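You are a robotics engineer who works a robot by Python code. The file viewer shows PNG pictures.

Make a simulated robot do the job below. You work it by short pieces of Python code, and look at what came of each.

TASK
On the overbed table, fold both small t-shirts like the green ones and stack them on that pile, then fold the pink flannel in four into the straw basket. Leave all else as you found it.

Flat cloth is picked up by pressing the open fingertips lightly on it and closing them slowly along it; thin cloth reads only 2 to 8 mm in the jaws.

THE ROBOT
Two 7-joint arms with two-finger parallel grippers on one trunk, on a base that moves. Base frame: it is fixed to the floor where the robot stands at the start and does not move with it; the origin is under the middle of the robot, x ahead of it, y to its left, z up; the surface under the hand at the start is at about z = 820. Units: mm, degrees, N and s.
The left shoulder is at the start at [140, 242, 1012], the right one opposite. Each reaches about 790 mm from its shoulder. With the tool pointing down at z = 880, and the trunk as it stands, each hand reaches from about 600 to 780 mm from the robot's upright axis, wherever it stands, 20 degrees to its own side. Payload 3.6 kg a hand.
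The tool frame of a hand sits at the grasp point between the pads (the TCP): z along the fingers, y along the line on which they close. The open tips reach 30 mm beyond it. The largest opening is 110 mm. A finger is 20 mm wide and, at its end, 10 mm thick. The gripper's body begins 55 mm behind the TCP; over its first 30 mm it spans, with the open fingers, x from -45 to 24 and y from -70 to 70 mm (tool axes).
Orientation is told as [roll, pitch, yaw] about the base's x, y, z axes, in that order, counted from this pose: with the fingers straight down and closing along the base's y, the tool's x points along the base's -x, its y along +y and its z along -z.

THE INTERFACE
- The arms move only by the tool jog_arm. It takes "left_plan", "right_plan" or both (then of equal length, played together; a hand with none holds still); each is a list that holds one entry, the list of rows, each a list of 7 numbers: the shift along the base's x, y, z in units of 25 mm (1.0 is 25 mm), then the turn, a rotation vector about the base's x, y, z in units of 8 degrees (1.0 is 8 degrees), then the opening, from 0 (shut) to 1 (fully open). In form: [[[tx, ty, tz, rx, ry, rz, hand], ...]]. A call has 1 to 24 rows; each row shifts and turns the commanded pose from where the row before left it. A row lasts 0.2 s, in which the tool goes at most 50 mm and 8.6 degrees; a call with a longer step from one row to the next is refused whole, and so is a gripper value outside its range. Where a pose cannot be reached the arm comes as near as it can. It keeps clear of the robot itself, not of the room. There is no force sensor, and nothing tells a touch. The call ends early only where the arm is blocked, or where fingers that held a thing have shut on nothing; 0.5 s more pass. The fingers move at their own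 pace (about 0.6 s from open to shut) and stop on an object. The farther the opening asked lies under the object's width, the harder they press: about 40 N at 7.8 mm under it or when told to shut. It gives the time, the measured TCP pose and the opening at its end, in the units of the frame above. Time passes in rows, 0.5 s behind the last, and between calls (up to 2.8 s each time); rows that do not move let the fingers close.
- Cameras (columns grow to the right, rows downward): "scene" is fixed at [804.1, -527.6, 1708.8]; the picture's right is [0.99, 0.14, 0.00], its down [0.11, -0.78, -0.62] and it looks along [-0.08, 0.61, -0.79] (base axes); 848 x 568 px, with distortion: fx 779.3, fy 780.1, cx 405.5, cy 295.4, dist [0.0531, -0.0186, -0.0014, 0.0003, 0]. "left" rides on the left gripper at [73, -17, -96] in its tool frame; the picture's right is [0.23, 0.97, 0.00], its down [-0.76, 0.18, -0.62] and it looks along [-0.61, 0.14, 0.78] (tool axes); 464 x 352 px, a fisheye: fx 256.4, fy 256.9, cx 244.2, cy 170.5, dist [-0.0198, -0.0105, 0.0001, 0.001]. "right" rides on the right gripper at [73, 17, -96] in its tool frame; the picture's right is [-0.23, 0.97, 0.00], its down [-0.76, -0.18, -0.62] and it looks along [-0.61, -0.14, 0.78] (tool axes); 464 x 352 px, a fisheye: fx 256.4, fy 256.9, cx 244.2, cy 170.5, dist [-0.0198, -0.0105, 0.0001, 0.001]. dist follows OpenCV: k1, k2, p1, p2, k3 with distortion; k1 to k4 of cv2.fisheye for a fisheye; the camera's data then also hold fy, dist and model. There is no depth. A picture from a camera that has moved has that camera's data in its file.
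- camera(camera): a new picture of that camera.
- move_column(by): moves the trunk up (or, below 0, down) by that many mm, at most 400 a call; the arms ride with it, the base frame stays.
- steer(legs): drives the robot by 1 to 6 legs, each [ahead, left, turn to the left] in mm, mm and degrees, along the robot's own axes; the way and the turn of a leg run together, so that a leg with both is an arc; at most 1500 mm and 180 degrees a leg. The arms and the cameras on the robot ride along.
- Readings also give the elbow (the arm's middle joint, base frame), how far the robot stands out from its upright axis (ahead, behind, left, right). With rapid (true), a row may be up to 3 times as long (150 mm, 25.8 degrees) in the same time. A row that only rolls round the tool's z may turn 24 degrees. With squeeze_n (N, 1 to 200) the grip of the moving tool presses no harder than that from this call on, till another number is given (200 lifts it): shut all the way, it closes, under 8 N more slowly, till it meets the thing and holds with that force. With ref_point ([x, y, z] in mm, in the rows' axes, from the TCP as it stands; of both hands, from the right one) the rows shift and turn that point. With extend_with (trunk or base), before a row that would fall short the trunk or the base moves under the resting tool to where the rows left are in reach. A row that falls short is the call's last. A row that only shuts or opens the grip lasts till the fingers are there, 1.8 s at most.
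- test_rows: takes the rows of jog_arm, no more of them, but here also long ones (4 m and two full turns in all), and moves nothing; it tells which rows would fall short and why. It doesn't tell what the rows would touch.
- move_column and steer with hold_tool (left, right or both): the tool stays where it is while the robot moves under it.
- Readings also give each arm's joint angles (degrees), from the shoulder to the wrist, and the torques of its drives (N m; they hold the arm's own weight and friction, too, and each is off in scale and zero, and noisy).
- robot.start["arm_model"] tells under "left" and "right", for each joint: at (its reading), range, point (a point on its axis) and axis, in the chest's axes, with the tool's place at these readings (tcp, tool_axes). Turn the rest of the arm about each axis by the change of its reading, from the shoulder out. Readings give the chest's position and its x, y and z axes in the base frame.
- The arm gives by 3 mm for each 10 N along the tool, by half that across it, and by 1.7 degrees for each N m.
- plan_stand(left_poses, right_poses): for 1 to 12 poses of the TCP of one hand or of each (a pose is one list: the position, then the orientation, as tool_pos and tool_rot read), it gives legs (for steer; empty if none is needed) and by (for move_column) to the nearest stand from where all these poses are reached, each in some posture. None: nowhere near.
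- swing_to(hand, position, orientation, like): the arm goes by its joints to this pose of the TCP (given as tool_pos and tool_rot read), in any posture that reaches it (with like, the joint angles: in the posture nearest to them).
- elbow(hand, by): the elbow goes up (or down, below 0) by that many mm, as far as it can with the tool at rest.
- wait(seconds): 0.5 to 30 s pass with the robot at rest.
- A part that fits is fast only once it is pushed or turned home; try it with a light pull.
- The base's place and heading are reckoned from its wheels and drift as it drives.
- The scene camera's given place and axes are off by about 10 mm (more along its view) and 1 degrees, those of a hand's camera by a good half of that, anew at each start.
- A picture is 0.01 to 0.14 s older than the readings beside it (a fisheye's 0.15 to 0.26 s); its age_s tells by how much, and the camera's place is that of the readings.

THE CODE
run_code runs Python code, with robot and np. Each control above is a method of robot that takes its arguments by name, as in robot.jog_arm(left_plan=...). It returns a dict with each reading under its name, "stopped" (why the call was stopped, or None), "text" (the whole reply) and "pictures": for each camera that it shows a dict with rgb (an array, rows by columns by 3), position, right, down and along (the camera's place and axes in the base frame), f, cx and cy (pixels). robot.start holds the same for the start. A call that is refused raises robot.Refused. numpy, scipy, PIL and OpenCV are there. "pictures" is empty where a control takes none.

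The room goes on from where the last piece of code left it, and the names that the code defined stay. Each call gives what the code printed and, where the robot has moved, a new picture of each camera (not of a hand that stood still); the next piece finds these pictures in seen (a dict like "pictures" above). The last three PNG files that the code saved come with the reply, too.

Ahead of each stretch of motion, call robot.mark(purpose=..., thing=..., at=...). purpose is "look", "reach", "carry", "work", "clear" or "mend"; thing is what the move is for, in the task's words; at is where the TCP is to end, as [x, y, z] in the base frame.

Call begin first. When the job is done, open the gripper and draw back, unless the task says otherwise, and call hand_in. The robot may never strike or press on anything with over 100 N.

Request:
begin()

```text
The code runs in /workdir/runs/start0.
clock: 0.0
left_tool_pos: [498.6, 282.1, 1028.0]
left_tool_rot: [0.0, -0.1, 0.5]
left_grip_width: 110.0
left_joint angles: [151.4, 54.3, -106.0, 104.7, 163.0, -127.4, 95.8]
left_joint torques: [11.05, -4.0, 6.06, -2.31, 0.04, -0.09, 0.0]
left_elbow: [298.1, 479.0, 1142.0]
right_tool_pos: [453.7, -142.2, 1046.2]
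right_tool_rot: [0.0, 0.5, -0.1]
right_grip_width: 110.0
right_joint angles: [147.2, 37.0, -92.9, 108.8, -97.1, 122.6, -148.5]
right_joint torques: [10.75, -0.34, 6.47, -2.93, 0.03, 0.04, -0.03]
right_elbow: [352.1, -406.0, 1172.8]
trunk travel left (down, up): [-132.0, 632.0]
robot x, y, heading: [-0.4, 1.5, -0.0]
stands out: [550.0, 270.0, 550.0, 470.0]
chest position: [121.8, 0.1, 1022.1]
chest axes: [[0.9415, 0.0, -0.3371], [0.0, 1.0, -0.0001], [0.3371, 0.0001, 0.9415]]
at 0 s; pictures: scene, right, left
```

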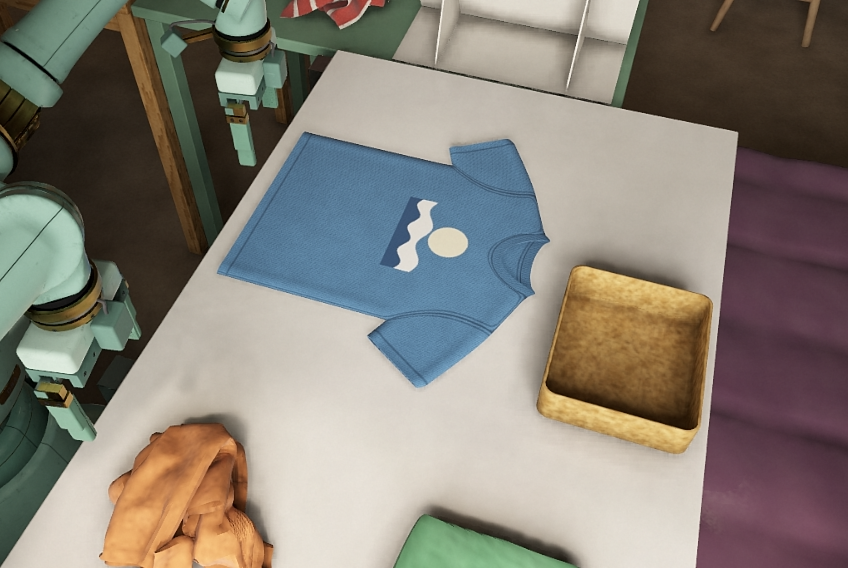

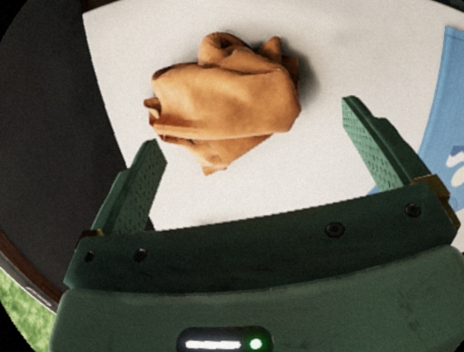

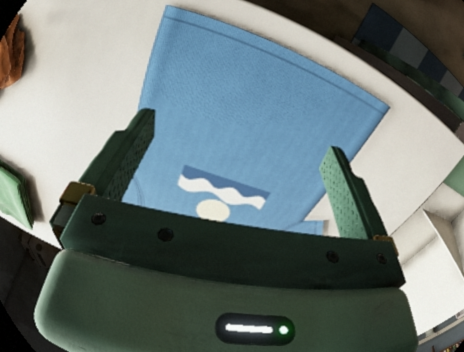

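```python
import cv2, json, os
from PIL import Image
print(robot.start.keys())
print({k:(v if k!='pictures' else None) for k,v in robot.start.items() if k!='text'})
for c,p in robot.start['pictures'].items():
    print(c,{k:(v if k!='rgb' else v.shape) for k,v in p.items()})
P=robot.start['pictures']
Image.fromarray(P['scene']['rgb']).resize((1696,1136),Image.LANCZOS).save('s.png')
Image.fromarray(P['left']['rgb']).resize((1392,1056),Image.LANCZOS).save('l.png')
Image.fromarray(P['right']['rgb']).resize((1392,1056),Image.LANCZOS).save('r.png')
print(os.listdir('.'))
```

```text
dict_keys(['stopped', 'text', 'clock', 'left_tool_pos', 'left_tool_rot', 'left_grip_width', 'left_joint angles', 'left_joint torques', 'left_elbow', 'right_tool_pos', 'right_tool_rot', 'right_grip_width', 'right_joint angles', 'right_joint torques', 'right_elbow', 'trunk travel left (down, up)', 'robot x, y, heading', 'stands out', 'chest position', 'chest axes', 'pictures', 'arm_model'])
{'stopped': None, 'clock': 0.0, 'left_tool_pos': [498.6, 282.1, 1028.0], 'left_tool_rot': [0.0, -0.1, 0.5], 'left_grip_width': 110.0, 'left_joint angles': [151.4, 54.3, -106.0, 104.7, 163.0, -127.4, 95.8], 'left_joint torques': [11.05, -4.0, 6.06, -2.31, 0.04, -0.09, 0.0], 'left_elbow': [298.1, 479.0, 1142.0], 'right_tool_pos': [453.7, -142.2, 1046.2], 'right_tool_rot': [0.0, 0.5, -0.1], 'right_grip_width': 110.0, 'right_joint angles': [147.2, 37.0, -92.9, 108.8, -97.1, 122.6, -148.5], 'right_joint torques': [10.75, -0.34, 6.47, -2.93, 0.03, 0.04, -0.03], 'right_elbow': [352.1, -406.0, 1172.8], 'trunk travel left (down, up)': [-132.0, 632.0], 'robot x, y, heading': [-0.4, 1.5, -0.0], 'stands out': [550.0, 270.0, 550.0, 470.0], 'chest position': [121.8, 0.1, 1022.1], 'chest axes': [[0.9415, 0.0, -0.3371], [0.0, 1.0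, -0.0001], [0.3371, 0.0001, 0.9415]], 'pictures': None, 'arm_model': {'left': {'at': [151.42, 54.32, -105.96, 104.73, 162.98, -127.39, 95.76], 'range': [[-66.0, 170.0], [-23.0, 147.0], [-147.0, 147.0], [2.0, 144.0], [-164.0, 164.0], [-164.0, 164.0], [-172.0, 172.0]], 'point': [[20.6, 173.6, -3.7], [20.6, 241.6, -3.7], [46.6, 317.7, 44.3], [125.4, 478.7, 172.4], [186.1, 428.5, 228.4], [288.7, 281.8, 307.9], [307.3, 281.9, 256.2]], 'axis': [[0.0, -1.0, -0.0001], [-0.8785, 0.0, 0.4778], [-0.2786, -0.8123, -0.5124], [0.7379, 0.1604, -0.6556], [-0.5237, 0.7488, -0.4062], [-0.9808, 0.0786, 0.1783], [-0.339, -0.0007, 0.9408]], 'slides': [False, False, False, False, False, False, False], 'tcp': [353.1, 282.0, 129.2], 'tool_axes': [[-0.9408, -0.0092, -0.339], [-0.0089, 1.0, -0.0025], [0.339, 0.0007, -0.9408]]}, 'right': {'at': [147.16, 37.04, -92.94, 108.82, -97.14, 122.59, -148.54], 'range': [[-66.0, 170.0], [-23.0, 147.0], [-147.0, 147.0], [2.0, 144.0], [-164.0, 164.0], [-164.0, 164.0], [-172.0, 172.0]], 'point': [[20.6, -173.7, -3.7], [20.6, -241.8, -3.7], [61.0, -298.2, 59.1], [166.3, -406.5, 219.6], [201.0, -328.2, 264.3], [242.1, -142.3, 310.5], [260.2, -142.3, 258.6]], 'axis': [[0.0, -1.0, -0.0001], [0.8405, 0.0, -0.5418], [0.4325, -0.6024, 0.6709], [-0.8227, 0.0408, 0.567], [0.2097, 0.9489, 0.2359], [-0.2605, 0.7391, -0.6211], [0.33, -0.0002, -0.944]], 'slides': [False, False, False, False, False, False, False], 'tcp': [304.8, -142.4, 131.2], 'tool_axes': [[-0.944, 0.0014, -0.33], [0.0014, 1.0, 0.0002], [0.33, -0.0002, -0.944]]}}}
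scene {'position': array([ 804.1, -527.6, 1708.8]), 'right': array([0.9908, 0.1355, 0.    ]), 'down': array([ 0.1066, -0.7791, -0.6178]), 'along': array([-0.0837,  0.6121, -0.7864]), 'f': 779.3, 'cx': 405.5, 'cy': 295.4, 'fy': 780.1, 'dist': array([ 0.0531, -0.0186, -0.0014,  0.0003,  0.    ]), 'model': 'radial', 'age_s': 0.115, 'rgb': (568, 848, 3)}
right {'position': array([ 382.4, -125.5, 1142.3]), 'right': array([ 0.2294,  0.9733, -0.0023]), 'down': array([ 0.7661, -0.1791,  0.6172]), 'along': array([ 0.6003, -0.1434, -0.7869]), 'f': 256.4, 'cx': 244.2, 'cy': 170.5, 'fy': 256.9, 'dist': array([-0.0198, -0.0105,  0.0001,  0.001 ]), 'model': 'fisheye', 'age_s': 0.17, 'rgb': (352, 464, 3)}
left {'position': array([ 426. ,  264.1, 1123.5]), 'right': array([-2.354e-01,  9.719e-01, -2.000e-04]), 'down': array([0.759 , 0.1838, 0.6246]), 'along': array([ 0.6071,  0.1469, -0.781 ]), 'f': 256.4, 'cx': 244.2, 'cy': 170.5, 'fy': 256.9, 'dist': array([-0.0198, -0.0105,  0.0001,  0.001 ]), 'model': 'fisheye', 'age_s': 0.201, 'rgb': (352, 464, 3)}
['now.json', '.link', 'r.png', '.new', '.mark', 's.png', '.shown', 'l.png', 'printed.txt', 'pics']
at 0 s; pictures: s.png, l.png, r.png
```

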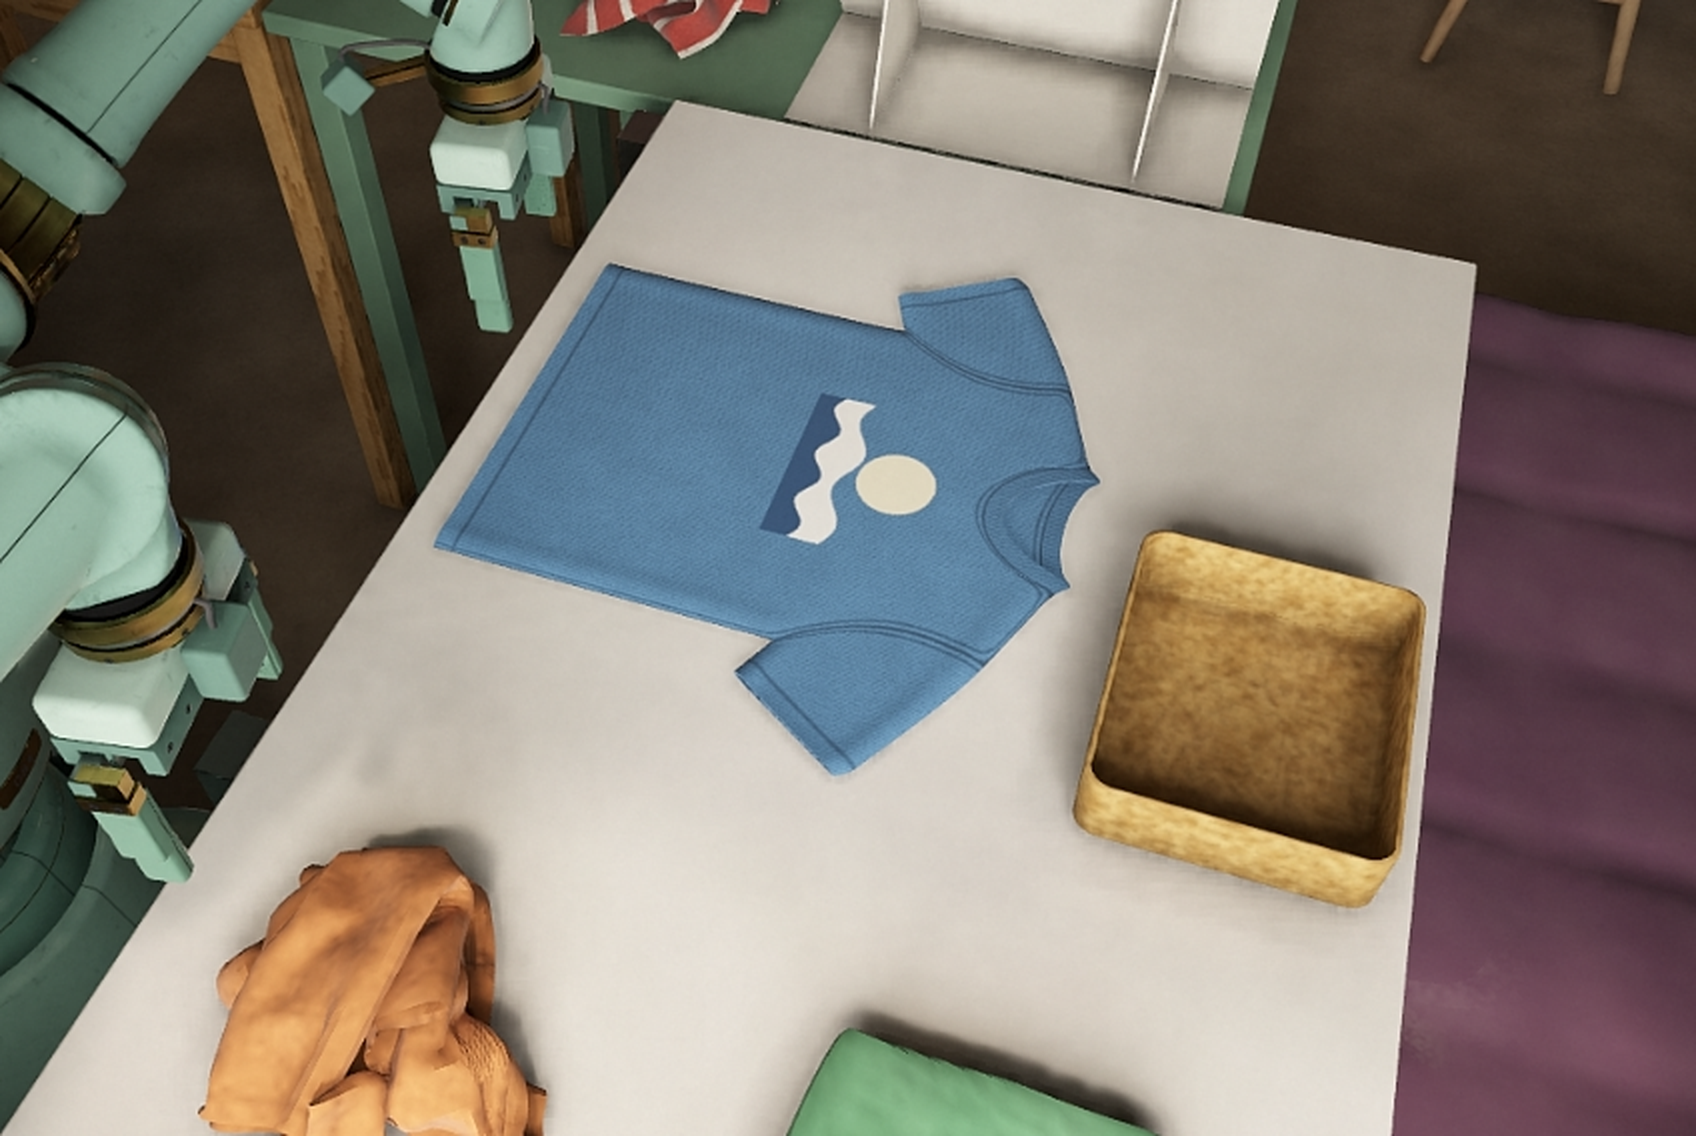

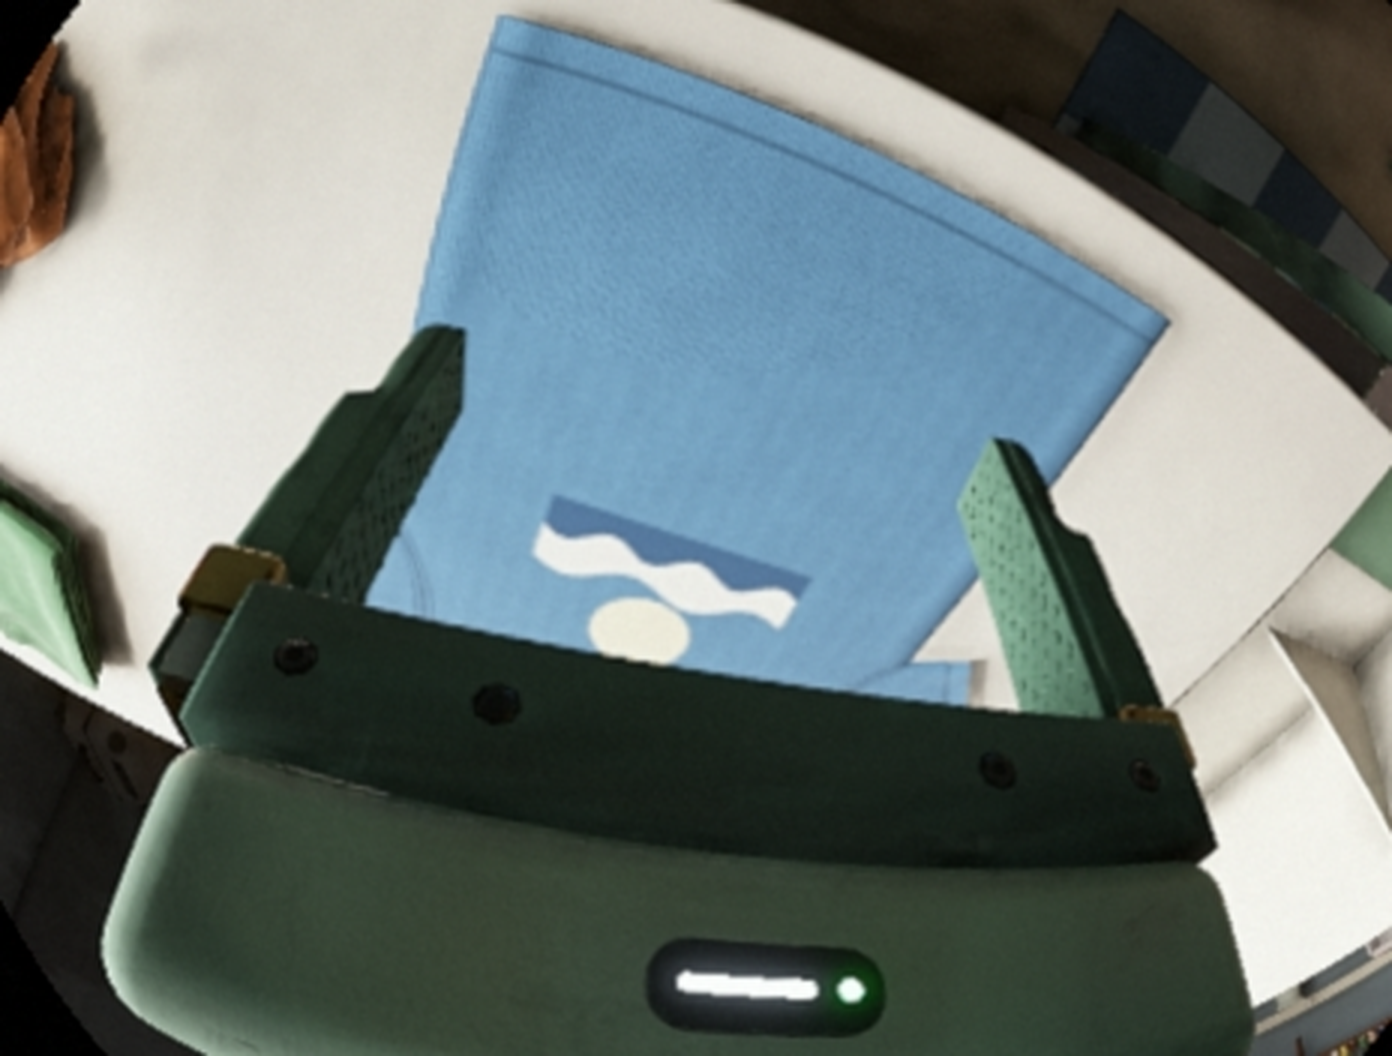

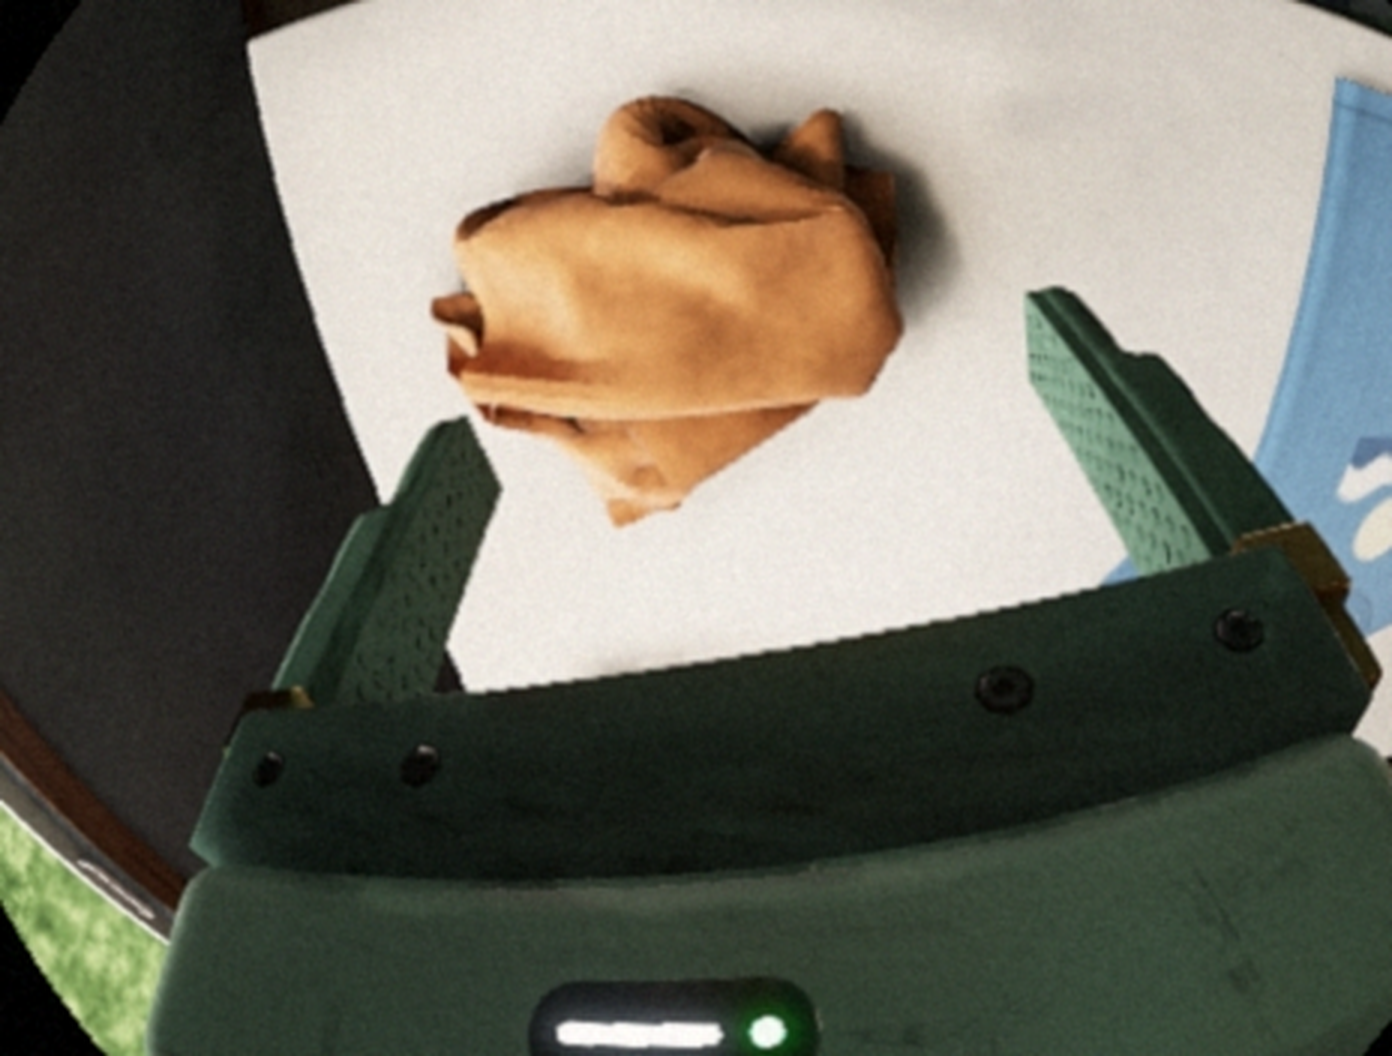

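```python
def cam_R(p): return np.array([p['right'],p['down'],p['along']],float)
def proj(p,X):
    X=np.asarray(X,float); sh=X.shape[:-1]; X=X.reshape(-1,3)
    R=cam_R(p); c=(X-np.asarray(p['position']))@R.T
    d=p['dist']
    if p['model']=='fisheye':
        r=np.hypot(c[:,0],c[:,1]); th=np.arctan2(r,c[:,2])
        td=th*(1+d[0]*th**2+d[1]*th**4+d[2]*th**6+d[3]*th**8)
        s=td/np.maximum(r,1e-9); x=c[:,0]*s; y=c[:,1]*s
        bad=th>1.45
    else:
        x=c[:,0]/c[:,2]; y=c[:,1]/c[:,2]; r2=x*x+y*y
        k=1+d[0]*r2+d[1]*r2**2+d[4]*r2**3
        bad=(c[:,2]<=0)|(r2>1.2)
        x,y=x*k+2*d[2]*x*y+d[3]*(r2+2*x*x), y*k+d[2]*(r2+2*y*y)+2*d[3]*x*y
    uv=np.stack([p['f']*x+p['cx'],p['fy']*y+p['cy']],-1); uv[bad]=-1000
    return uv.reshape(sh+(2,))
def ray(p,uv):
    uv=np.asarray(uv,float).reshape(-1,1,2)
    K=np.array([[p['f'],0,p['cx']],[0,p['fy'],p['cy']],[0,0,1.]])
    if p['model']=='fisheye':
        x=(uv[:,0,0]-p['cx'])/p['f']; y=(uv[:,0,1]-p['cy'])/p['fy']; td=np.hypot(x,y); th=td.copy(); d=p['dist']
        for _ in range(30): th=td/(1+d[0]*th**2+d[1]*th**4+d[2]*th**6+d[3]*th**8)
        s=np.sin(th)/np.maximum(td,1e-9); c=np.stack([x*s,y*s,np.cos(th)],-1)
    else:
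        n=cv2.undistortPoints(uv,K,np.array(p['dist'],float))[:,0]; c=np.c_[n,np.ones(len(n))]; c/=np.linalg.norm(c,axis=1,keepdims=True)
    return c@cam_R(p)
def onz(p,uv,z=820):
    d=ray(p,uv); o=np.asarray(p['position']); t=(z-o[2])/d[:,2]; return o+d*t[:,None]
def tri(obs):
    A=np.zeros((3,3)); b=np.zeros(3); L=[]
    for p,uv in obs:
        d=ray(p,uv)[0]; M=np.eye(3)-np.outer(d,d); A+=M; b+=M@p['position']; L.append((M,np.asarray(p['position'])))
    X=np.linalg.solve(A,b); return X,[round(float(np.linalg.norm(M@(X-o))),1) for M,o in L]
def top(p,z=820,xr=(300,1250),yr=(-650,750),s=1.0,grid=50,name=None,pts=None):
    # image: up = +x, left = +y
    xs=np.arange(xr[1],xr[0],-1/s); ys=np.arange(yr[1],yr[0],-1/s)
    X,Y=np.meshgrid(xs,ys,indexing='ij')
    uv=proj(p,np.stack([X,Y,np.full_like(X,z)],-1)).astype(np.float32)
    im=cv2.remap(np.ascontiguousarray(p['rgb']),uv[...,0],uv[...,1],cv2.INTER_CUBIC)
    if grid:
        ov=im.copy()
        for x in range(int(np.ceil(xr[0]/grid))*grid,xr[1]+1,grid):
            r=int(round((xr[1]-x)*s)); cv2.line(ov,(0,r),(im.shape[1],r),(255,255,0) if x%100==0 else (0,255,255),1)
        for y in range(int(np.ceil(yr[0]/grid))*grid,yr[1]+1,grid):
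            c=int(round((yr[1]-y)*s)); cv2.line(ov,(c,0),(c,im.shape[0]),(255,255,0) if y%100==0 else (0,255,255),1)
        im=cv2.addWeighted(ov,0.3,im,0.7,0)
        for x in range(int(np.ceil(xr[0]/100))*100,xr[1]+1,100):
            cv2.putText(im,str(x),(2,int((xr[1]-x)*s)-2),cv2.FONT_HERSHEY_SIMPLEX,0.5,(255,0,0),1,cv2.LINE_AA)
        for y in range(int(np.ceil(yr[0]/100))*100,yr[1]+1,100):
            cv2.putText(im,str(y),(int((yr[1]-y)*s)+2,14),cv2.FONT_HERSHEY_SIMPLEX,0.5,(255,0,0),1,cv2.LINE_AA)
    if pts is not None:
        for q in pts: cv2.circle(im,(int((yr[1]-q[1])*s),int((xr[1]-q[0])*s)),4,(255,0,0),1,cv2.LINE_AA)
    if name: Image.fromarray(im).save(name)
    return im
P0=P
top(P['scene'],name='ts.png'); top(P['left'],name='tl.png'); top(P['right'],name='tr.png')
print(tri([(P['scene'],(435/2,546/2)),(P['left'],(499/3,15/3)),(P['right'],(1337/3,76/3))]))
print(tri([(P['scene'],(609/2,264/2)),(P['left'],(1170/3,321/3))]))
print(tri([(P['scene'],(760/2,527/2)),(P['left'],(553/3,495/3)),(P['right'],(1357/3,437/3))]))
print(tri([(P['scene'],(823/2,394/2)),(P['left'],(812/3,579/3))]))
print(tri([(P['scene'],(677/2,100/2)),(P['left'],(1392/3,440/3))]))
```

```text
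(array([435.00508508, 173.67523175, 817.17880424]), [8.6, 13.3, 5.1])
(array([493.95370966, 483.16514124, 834.26921775]), [2.9, 2.9])
(array([665.98353621, 227.21307328, 817.74508969]), [5.8, 7.6, 2.6])
(array([693.43547618, 370.76345509, 819.53235694]), [4.5, 4.5])
(array([504.73179157, 725.8526434 , 821.59230092]), [5.0, 5.0])
at 0 s; pictures: ts.png, tl.png, tr.png
```

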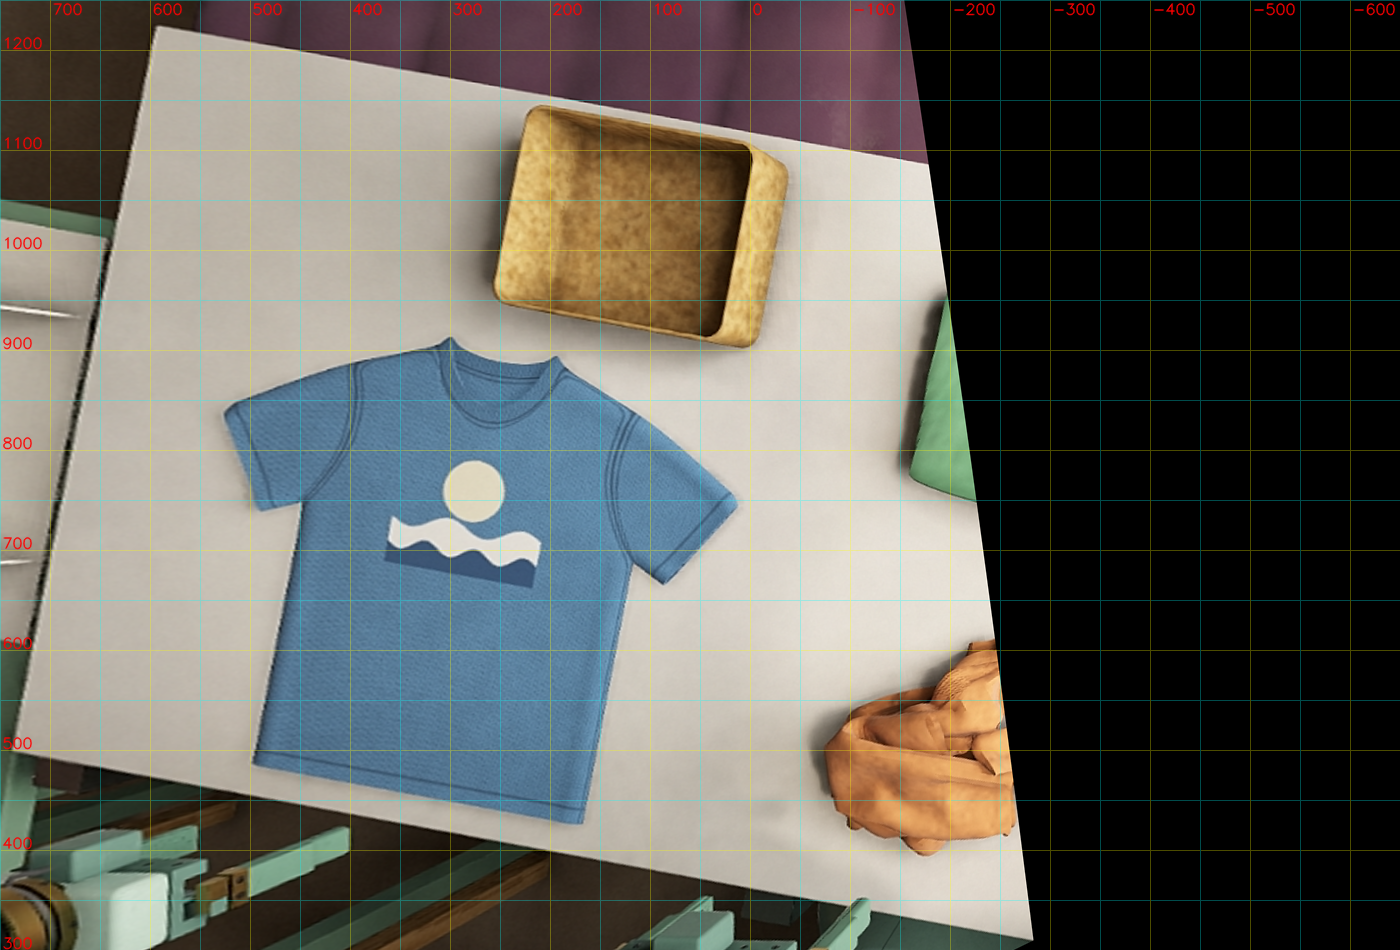

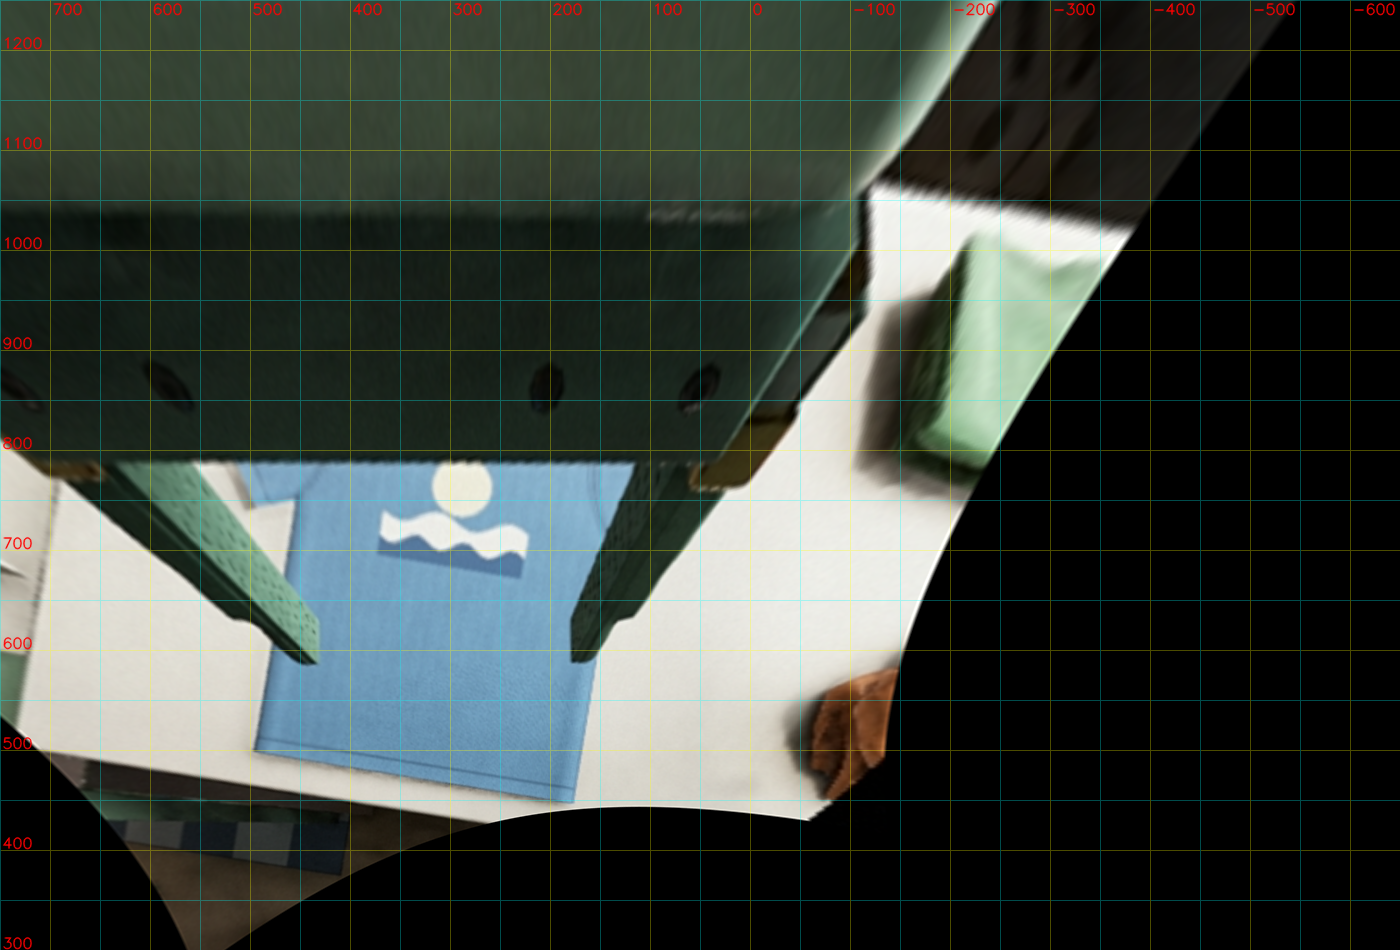

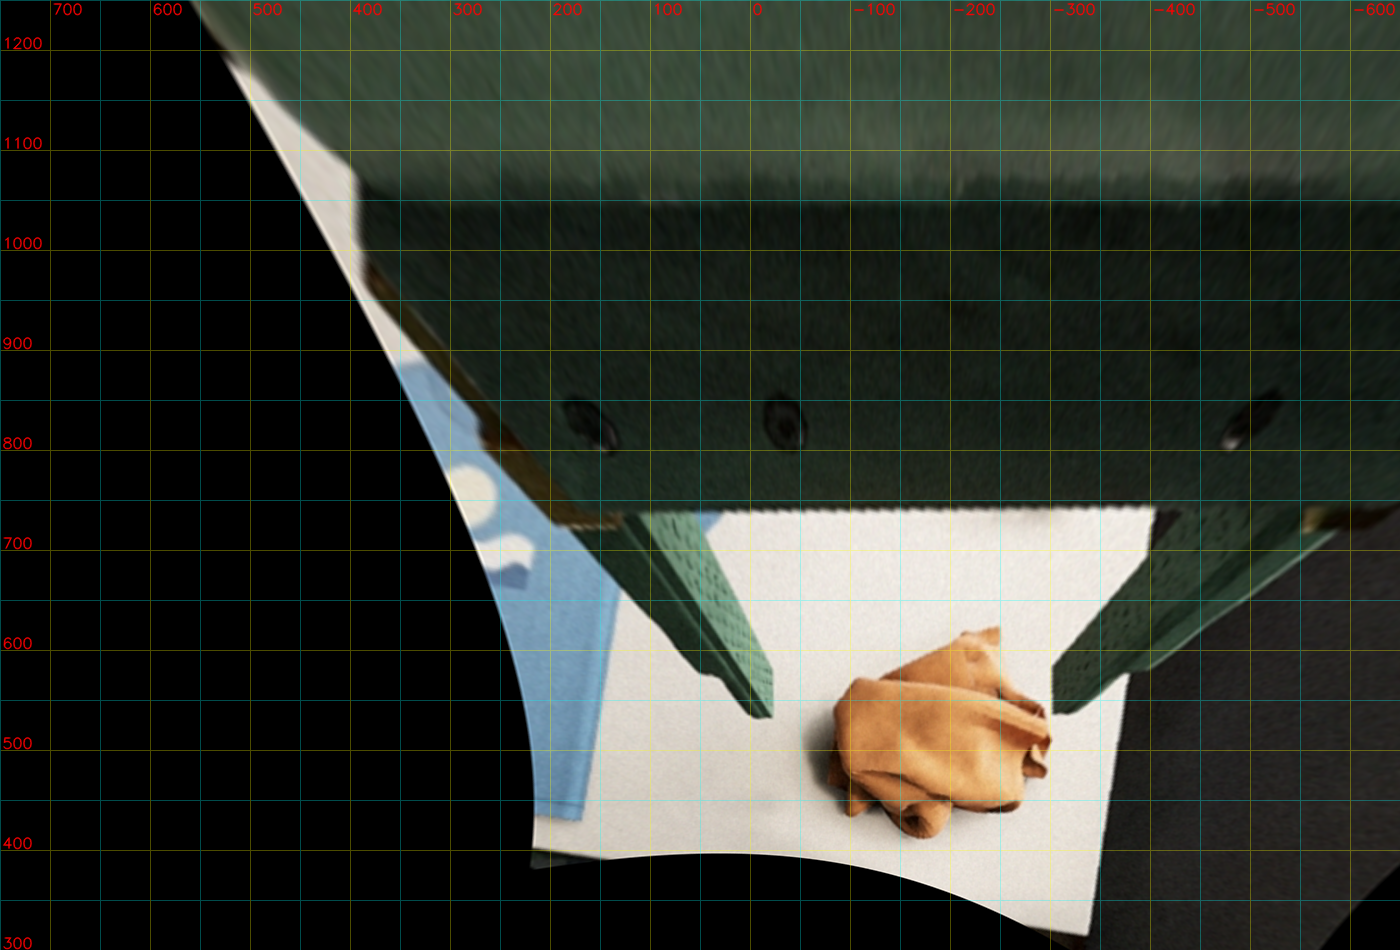

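```python
def crop(p,box,k=4,name='c.png'):
    a=p['rgb'] if isinstance(p,dict) else p
    im=Image.fromarray(a).crop(box); im=im.resize((im.width*k,im.height*k),Image.BICUBIC); im.save(name); return im
crop(P['scene'],(230,0,480,90),6,'a.png')
crop(P['scene'],(80,400,330,568),6,'b.png')
crop(P['left'],(0,130,80,260),8,'c.png')
print(robot.start['text'])
```

```text
clock: 0.0
left_tool_pos: [498.6, 282.1, 1028.0]
left_tool_rot: [0.0, -0.1, 0.5]
left_grip_width: 110.0
left_joint angles: [151.4, 54.3, -106.0, 104.7, 163.0, -127.4, 95.8]
left_joint torques: [11.05, -4.0, 6.06, -2.31, 0.04, -0.09, 0.0]
left_elbow: [298.1, 479.0, 1142.0]
right_tool_pos: [453.7, -142.2, 1046.2]
right_tool_rot: [0.0, 0.5, -0.1]
right_grip_width: 110.0
right_joint angles: [147.2, 37.0, -92.9, 108.8, -97.1, 122.6, -148.5]
right_joint torques: [10.75, -0.34, 6.47, -2.93, 0.03, 0.04, -0.03]
right_elbow: [352.1, -406.0, 1172.8]
trunk travel left (down, up): [-132.0, 632.0]
robot x, y, heading: [-0.4, 1.5, -0.0]
stands out: [550.0, 270.0, 550.0, 470.0]
chest position: [121.8, 0.1, 1022.1]
chest axes: [[0.9415, 0.0, -0.3371], [0.0, 1.0, -0.0001], [0.3371, 0.0001, 0.9415]]
at 0 s; pictures: a.png, b.png, c.png
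```

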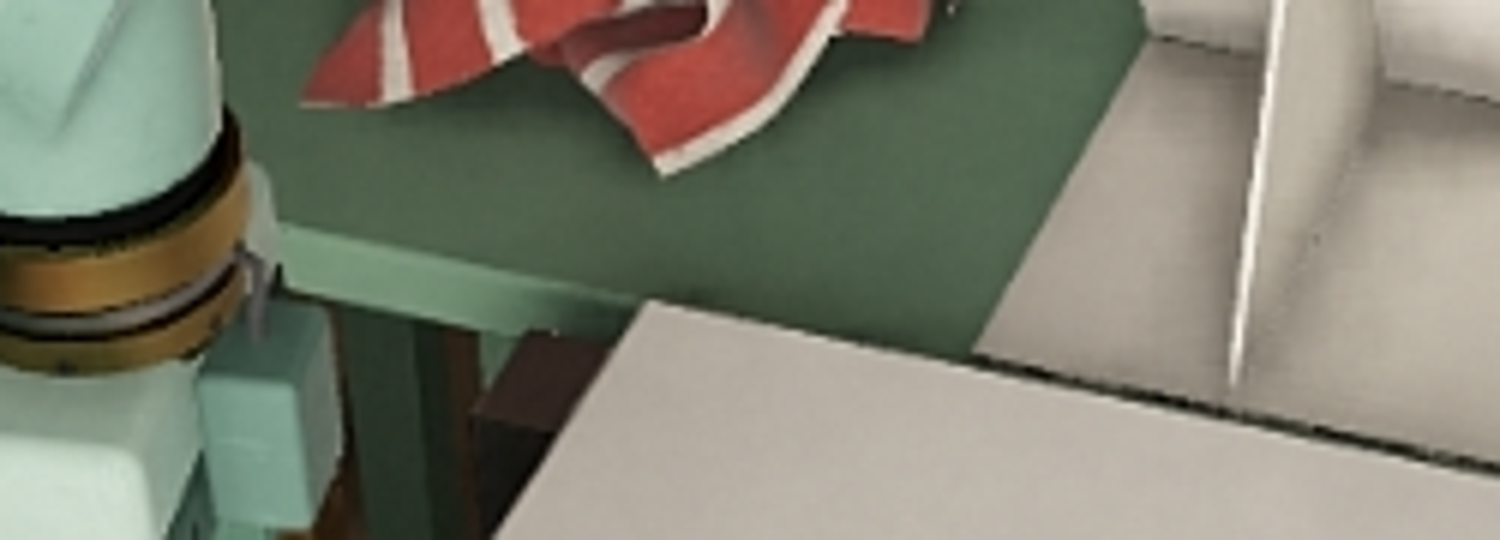

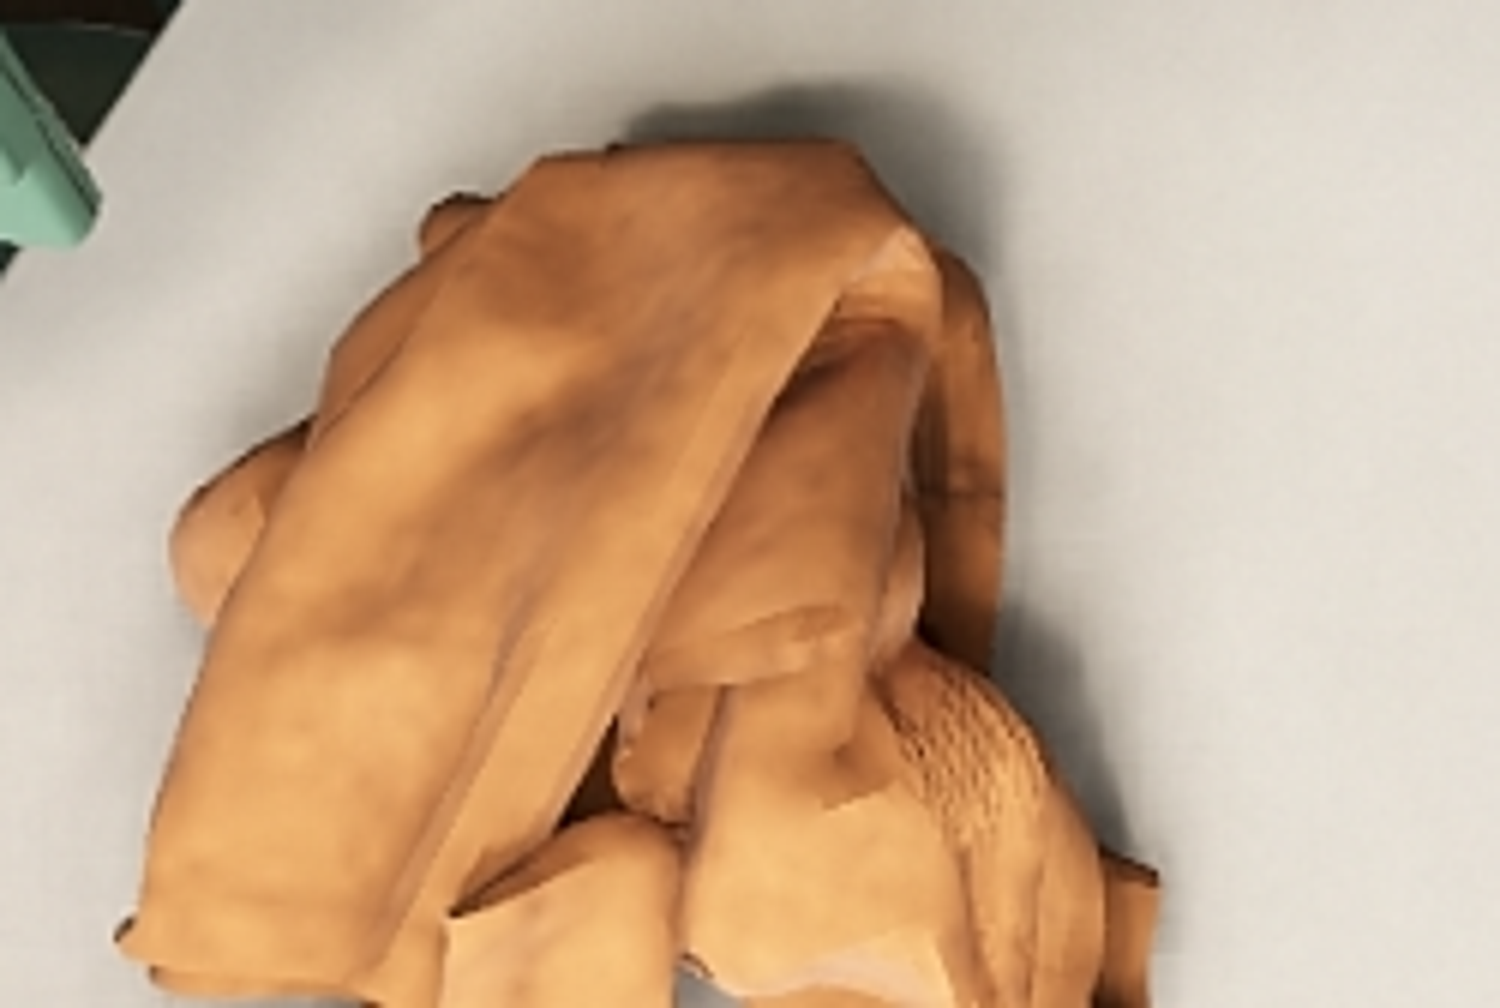

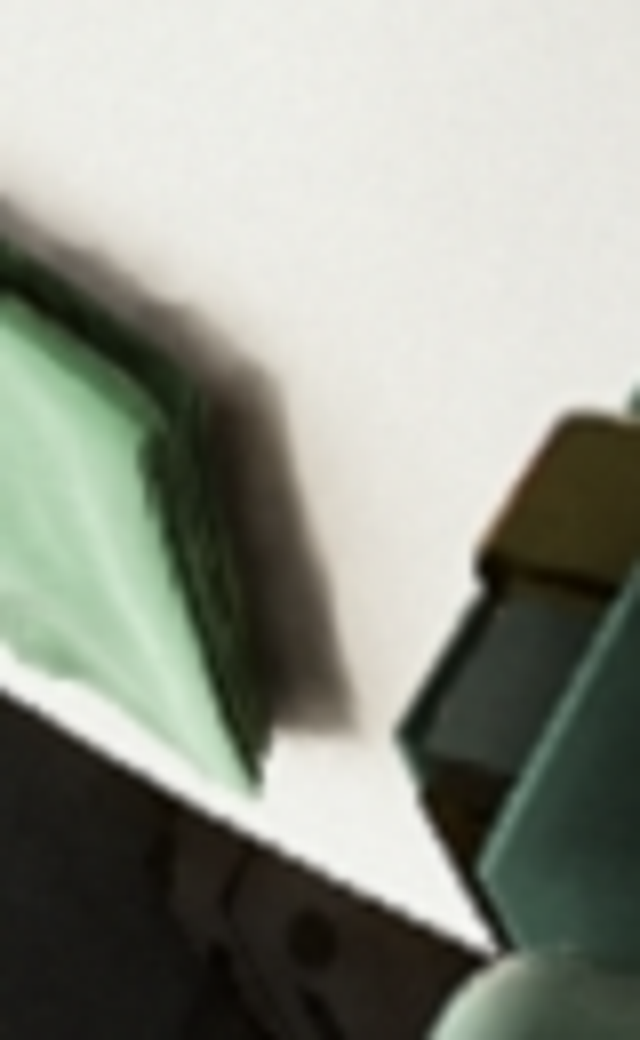

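```python
from scipy.spatial.transform import Rotation as Rot
from scipy.optimize import least_squares
AM=robot.start['arm_model']
R0=np.diag([-1.,1,-1])
def rpy2R(r): return Rot.from_euler('xyz',r,degrees=True).as_matrix()@R0
def R2rpy(R): return Rot.from_matrix(R@R0.T).as_euler('xyz',degrees=True)
def rod(a,t):
    K=np.array([[0,-a[2],a[1]],[a[2],0,-a[0]],[-a[1],a[0],0]]); return np.eye(3)+np.sin(t)*K+(1-np.cos(t))*K@K
def fk(h,q,full=False):
    m=AM[h]; R=np.eye(3); t=np.zeros(3); pts=[]; axs=[]
    for i in range(7):
        a=np.array(m['axis'][i]); a=a/np.linalg.norm(a); p=np.array(m['point'][i])
        pts.append(R@p+t); axs.append(R@a)
        Ri=rod(a,np.radians(q[i]-m['at'][i])); t=t+R@(p-Ri@p); R=R@Ri
    X=R@np.array(m['tcp'])+t; Rt=R@np.array(m['tool_axes']).T
    return (X,Rt,np.array(pts),np.array(axs)) if full else (X,Rt)
def chest(r): return np.array(r['chest position']),np.array(r['chest axes']).T
cp,cR=chest(robot.start)
for h in ('left','right'):
    X,Rt,pts,axs=fk(h,AM[h]['at'],True); print(cR@X+cp,R2rpy(cR@Rt)); print(np.round(pts@cR.T+cp))
def ik(h,X,R,ch,q0,it=80):
    cp,cR=ch; Xc=cR.T@(np.array(X)-cp); Rc=cR.T@R; q=np.array(q0,float); lim=np.array(AM[h]['range'])
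    for k in range(it):
        x,r,pts,axs=fk(h,q,True)
        e=np.r_[Xc-x,200*Rot.from_matrix(Rc@r.T).as_rotvec()]
        if np.linalg.norm(e)<0.5: break
        J=np.r_[np.cross(axs,x-pts).T,200*axs.T]
        for _ in range(3):
            dq=J.T@np.linalg.solve(J@J.T+100*np.eye(6),e)
            bl=((q<=lim[:,0]+2.01)&(dq<0))|((q>=lim[:,1]-2.01)&(dq>0))
            if not bl.any(): break
            J[:,bl]=0
        dq=np.degrees(dq); dq*=min(1,15/max(1e-9,np.abs(dq).max()))
        q=np.clip(q+dq,lim[:,0]+2,lim[:,1]-2)
    return q,np.linalg.norm(e)
for x in range(350,950,50):
    print(x,[ (int(ik('right',[x,y,850],rpy2R([0,0,0]),(cp,cR),AM['right']['at'])[1])) for y in range(200,-650,-100)])
import inspect
print([m for m in dir(robot) if not m.startswith('_')])
for x,y in [(450,-200),(500,-200),(400,-200),(750,-200),(800,-200),(500,0),(500,100),(700,100)]:
    d=(np.array([x,y,850])-robot.start['right_tool_pos'])/25
    r=robot.test_rows(right_plan=[[[*d,0,0,0,1]]]); print(x,y,r['text'])
```

```text
[ 497.79697  282.11292 1024.68359] [ 0.03247501 -0.11613758  0.52866813]
[[ 140.  174. 1012.]
 [ 140.  242. 1012.]
 [ 181.  318. 1048.]
 [ 298.  479. 1142.]
 [ 374.  429. 1174.]
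 [ 497.  282. 1215.]
 [ 497.  282. 1160.]]
[ 452.99672 -142.28688 1042.89096] [-0.01971902  0.43125577 -0.0789358 ]
[[ 140. -174. 1012.]
 [ 140. -242. 1012.]
 [ 199. -298. 1057.]
 [ 352. -406. 1173.]
 [ 400. -328. 1203.]
 [ 454. -142. 1233.]
 [ 454. -142. 1178.]]
350 [18, 0, 0, 0, 25, 23, 0, 46, 97]
400 [12, 0, 0, 0, 0, 0, 0, 90, 94]
450 [12, 0, 0, 0, 0, 0, 13, 76, 128]
500 [19, 0, 0, 0, 0, 0, 12, 61, 110]
550 [31, 0, 0, 0, 0, 0, 18, 59, 100]
600 [46, 0, 0, 0, 0, 0, 29, 64, 101]
650 [67, 12, 0, 0, 0, 27, 43, 73, 107]
700 [91, 40, 14, 7, 21, 52, 66, 86, 118]
750 [121, 71, 44, 37, 44, 72, 100, 108, 133]
800 [148, 102, 76, 65, 71, 90, 118, 142, 163]
850 [175, 154, 121, 96, 97, 110, 134, 159, 188]
900 [223, 197, 174, 129, 127, 136, 155, 180, 208]
['Refused', 'start']
450 -200 every row is in reach
500 -200 every row is in reach
400 -200 every row is in reach
750 -200 right hand would fall short: row 1 (row 1: joint 7 at its end (1 is at the shoulder); short by 111.0 mm and 0.0 degrees; the last pose is in reach with the trunk moved by -50.0 mm; with extend_with the robot looks for a place from which the rows are in reach)
800 -200 right hand would fall short: row 1 (row 1: joint 7 at its end (1 is at the shoulder); short by 168.0 mm and 1.0 degrees; no clear posture reaches the last pose from here; it does with the base 200.0 mm ahead and 0.0 to the left; with extend_with the robot looks for a place from which the rows are in reach)
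500 0 every row is in reach
500 100 every row is in reach
700 100 right hand would fall short: row 1 (row 1: joint 7 at its end (1 is at the shoulder); short by 74.0 mm and 0.0 degrees; no clear posture reaches the last pose from here; it does with the base 200.0 mm ahead and 0.0 to the left; with extend_with the robot looks for a place from which the rows are in reach)
at 0 s; pictures: scene
```

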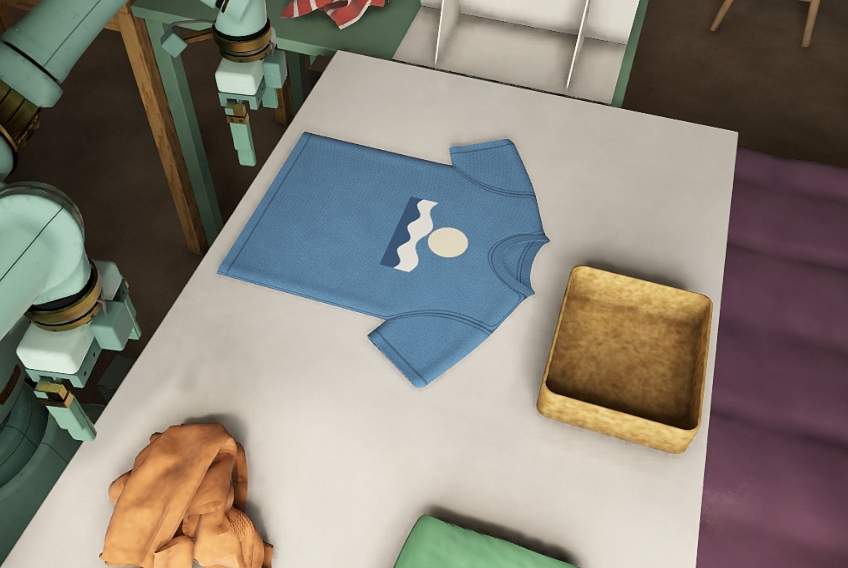

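```python
from scipy.spatial.transform import Slerp
ST={'r':robot.start}
CMD={h:[np.array(robot.start[h+'_tool_pos']),rpy2R(robot.start[h+'_tool_rot']),1.0] for h in ('left','right')}
LOG=[]
def sync(r=None,hands=('left','right')):
    r=r or ST['r']
    for h in hands: CMD[h][0]=np.array(r[h+'_tool_pos']); CMD[h][1]=rpy2R(r[h+'_tool_rot'])
def asR(o): 
    o=np.asarray(o,float); return o if o.shape==(3,3) else rpy2R(o)
def seq(h,wps,ns,start=None):
    # wps: (pos,rot,grip_mm) ; None keeps
    p,R,g=start or CMD[h]; out=[]
    for (p1,o1,g1),n in zip(wps,ns):
        p1=p if p1 is None else np.array(p1,float); R1=R if o1 is None else asR(o1); g1=g if g1 is None else g1/110.
        rv=Rot.from_matrix(R1@R.T).as_rotvec()
        for k in range(1,n+1):
            s=k/n; out.append((p+(p1-p)*s,Rot.from_rotvec(rv*s).as_matrix()@R,g+(g1-g)*s))
        p,R,g=p1,R1,g1
    return out
def rows_of(h,poses,start=None):
    p,R,g=start or CMD[h]; rows=[]
    for p1,R1,g1 in poses:
        rv=np.degrees(Rot.from_matrix(R1@R.T).as_rotvec())/8
        rows.append([*map(float,(p1-p)/25),*map(float,rv),float(np.clip(g1,0,1))]); p,R=p1,R1
    return rows
def brief(r):
    print('t',r['clock'],'stopped',r['stopped'],'base',r['robot x, y, heading'],'trunk',r['trunk travel left (down, up)'])
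    for h in ('left','right'): print(' ',h,r[h+'_tool_pos'],r[h+'_tool_rot'],'w',r[h+'_grip_width'],'q',r[h+'_joint angles'],'elb',r[h+'_elbow'])
def test(L=None,R=None,**kw):
    a={}
    if L: a['left_plan']=[rows_of('left',L)]
    if R: a['right_plan']=[rows_of('right',R)]
    t=robot.test_rows(**a,**kw)['text']; return t
def play(L=None,R=None,quiet=False,**kw):
    n=len(L or R); r=None
    for i in range(0,n,24):
        a={}
        if L: a['left_plan']=[rows_of('left',L[i:i+24])]
        if R: a['right_plan']=[rows_of('right',R[i:i+24])]
        r=robot.jog_arm(**a,**kw); ST['r']=r; LOG.append(r)
        for h,S in (('left',L),('right',R)):
            if S:
                e=S[i:i+24][-1]; CMD[h]=[np.array(e[0]),e[1],e[2]]
        bad=[h for h,S in (('left',L),('right',R)) if S and np.linalg.norm(CMD[h][0]-r[h+'_tool_pos'])>12]
        if r['stopped'] or bad:
            print('!!',r['stopped'],bad); print(r['text']); sync(r); ST['ok']=False; return r
    ST['ok']=True
    if not quiet: brief(r)
    return r
for pos,o in [([690,-235,1040],[0,-20,0]),([690,-235,1040],[0,-20,-10]),([690,-235,1040],[0,-20,10]),([730,-235,1020],[0,-20,0]),([730,-235,1020],[0,-20,15]),([760,-235,1000],[0,-20,0]),([660,-235,1060],[0,-20,0])]:
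    print(pos,o,test(R=seq('right',[(pos,o,110)],[8])))
```

```text
[690, -235, 1040] [0, -20, 0] right hand would fall short: row 8 (row 8: joint 7 at its end (1 is at the shoulder); short by 8.0 mm and 1.0 degrees; another posture of the arm reaches the last pose; with extend_with the robot looks for a place from which the rows are in reach)
[690, -235, 1040] [0, -20, -10] every row is in reach
[690, -235, 1040] [0, -20, 10] right hand would fall short: row 6, 7, 8 (row 6: joint 7 at its end (1 is at the shoulder); short by 11.0 mm and 1.0 degrees; another posture of the arm reaches the last pose; with extend_with the robot looks for a place from which the rows are in reach)
[730, -235, 1020] [0, -20, 0] right hand would fall short: row 7, 8 (row 7: joint 7 at its end (1 is at the shoulder); short by 15.0 mm and 1.0 degrees; another posture of the arm reaches the last pose; with extend_with the robot looks for a place from which the rows are in reach)
[730, -235, 1020] [0, -20, 15] right hand would fall short: row 5, 6, 7, 8 (row 5: joint 7 at its end (1 is at the shoulder); short by 24.0 mm and 2.0 degrees; another posture of the arm reaches the last pose; with extend_with the robot looks for a place from which the rows are in reach)
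[760, -235, 1000] [0, -20, 0] right hand would fall short: row 7, 8 (row 7: joint 7 at its end (1 is at the shoulder); short by 41.0 mm and 2.0 degrees; another posture of the arm reaches the last pose; with extend_with the robot looks for a place from which the rows are in reach)
[660, -235, 1060] [0, -20, 0] every row is in reach
at 0 s; pictures: scene
```

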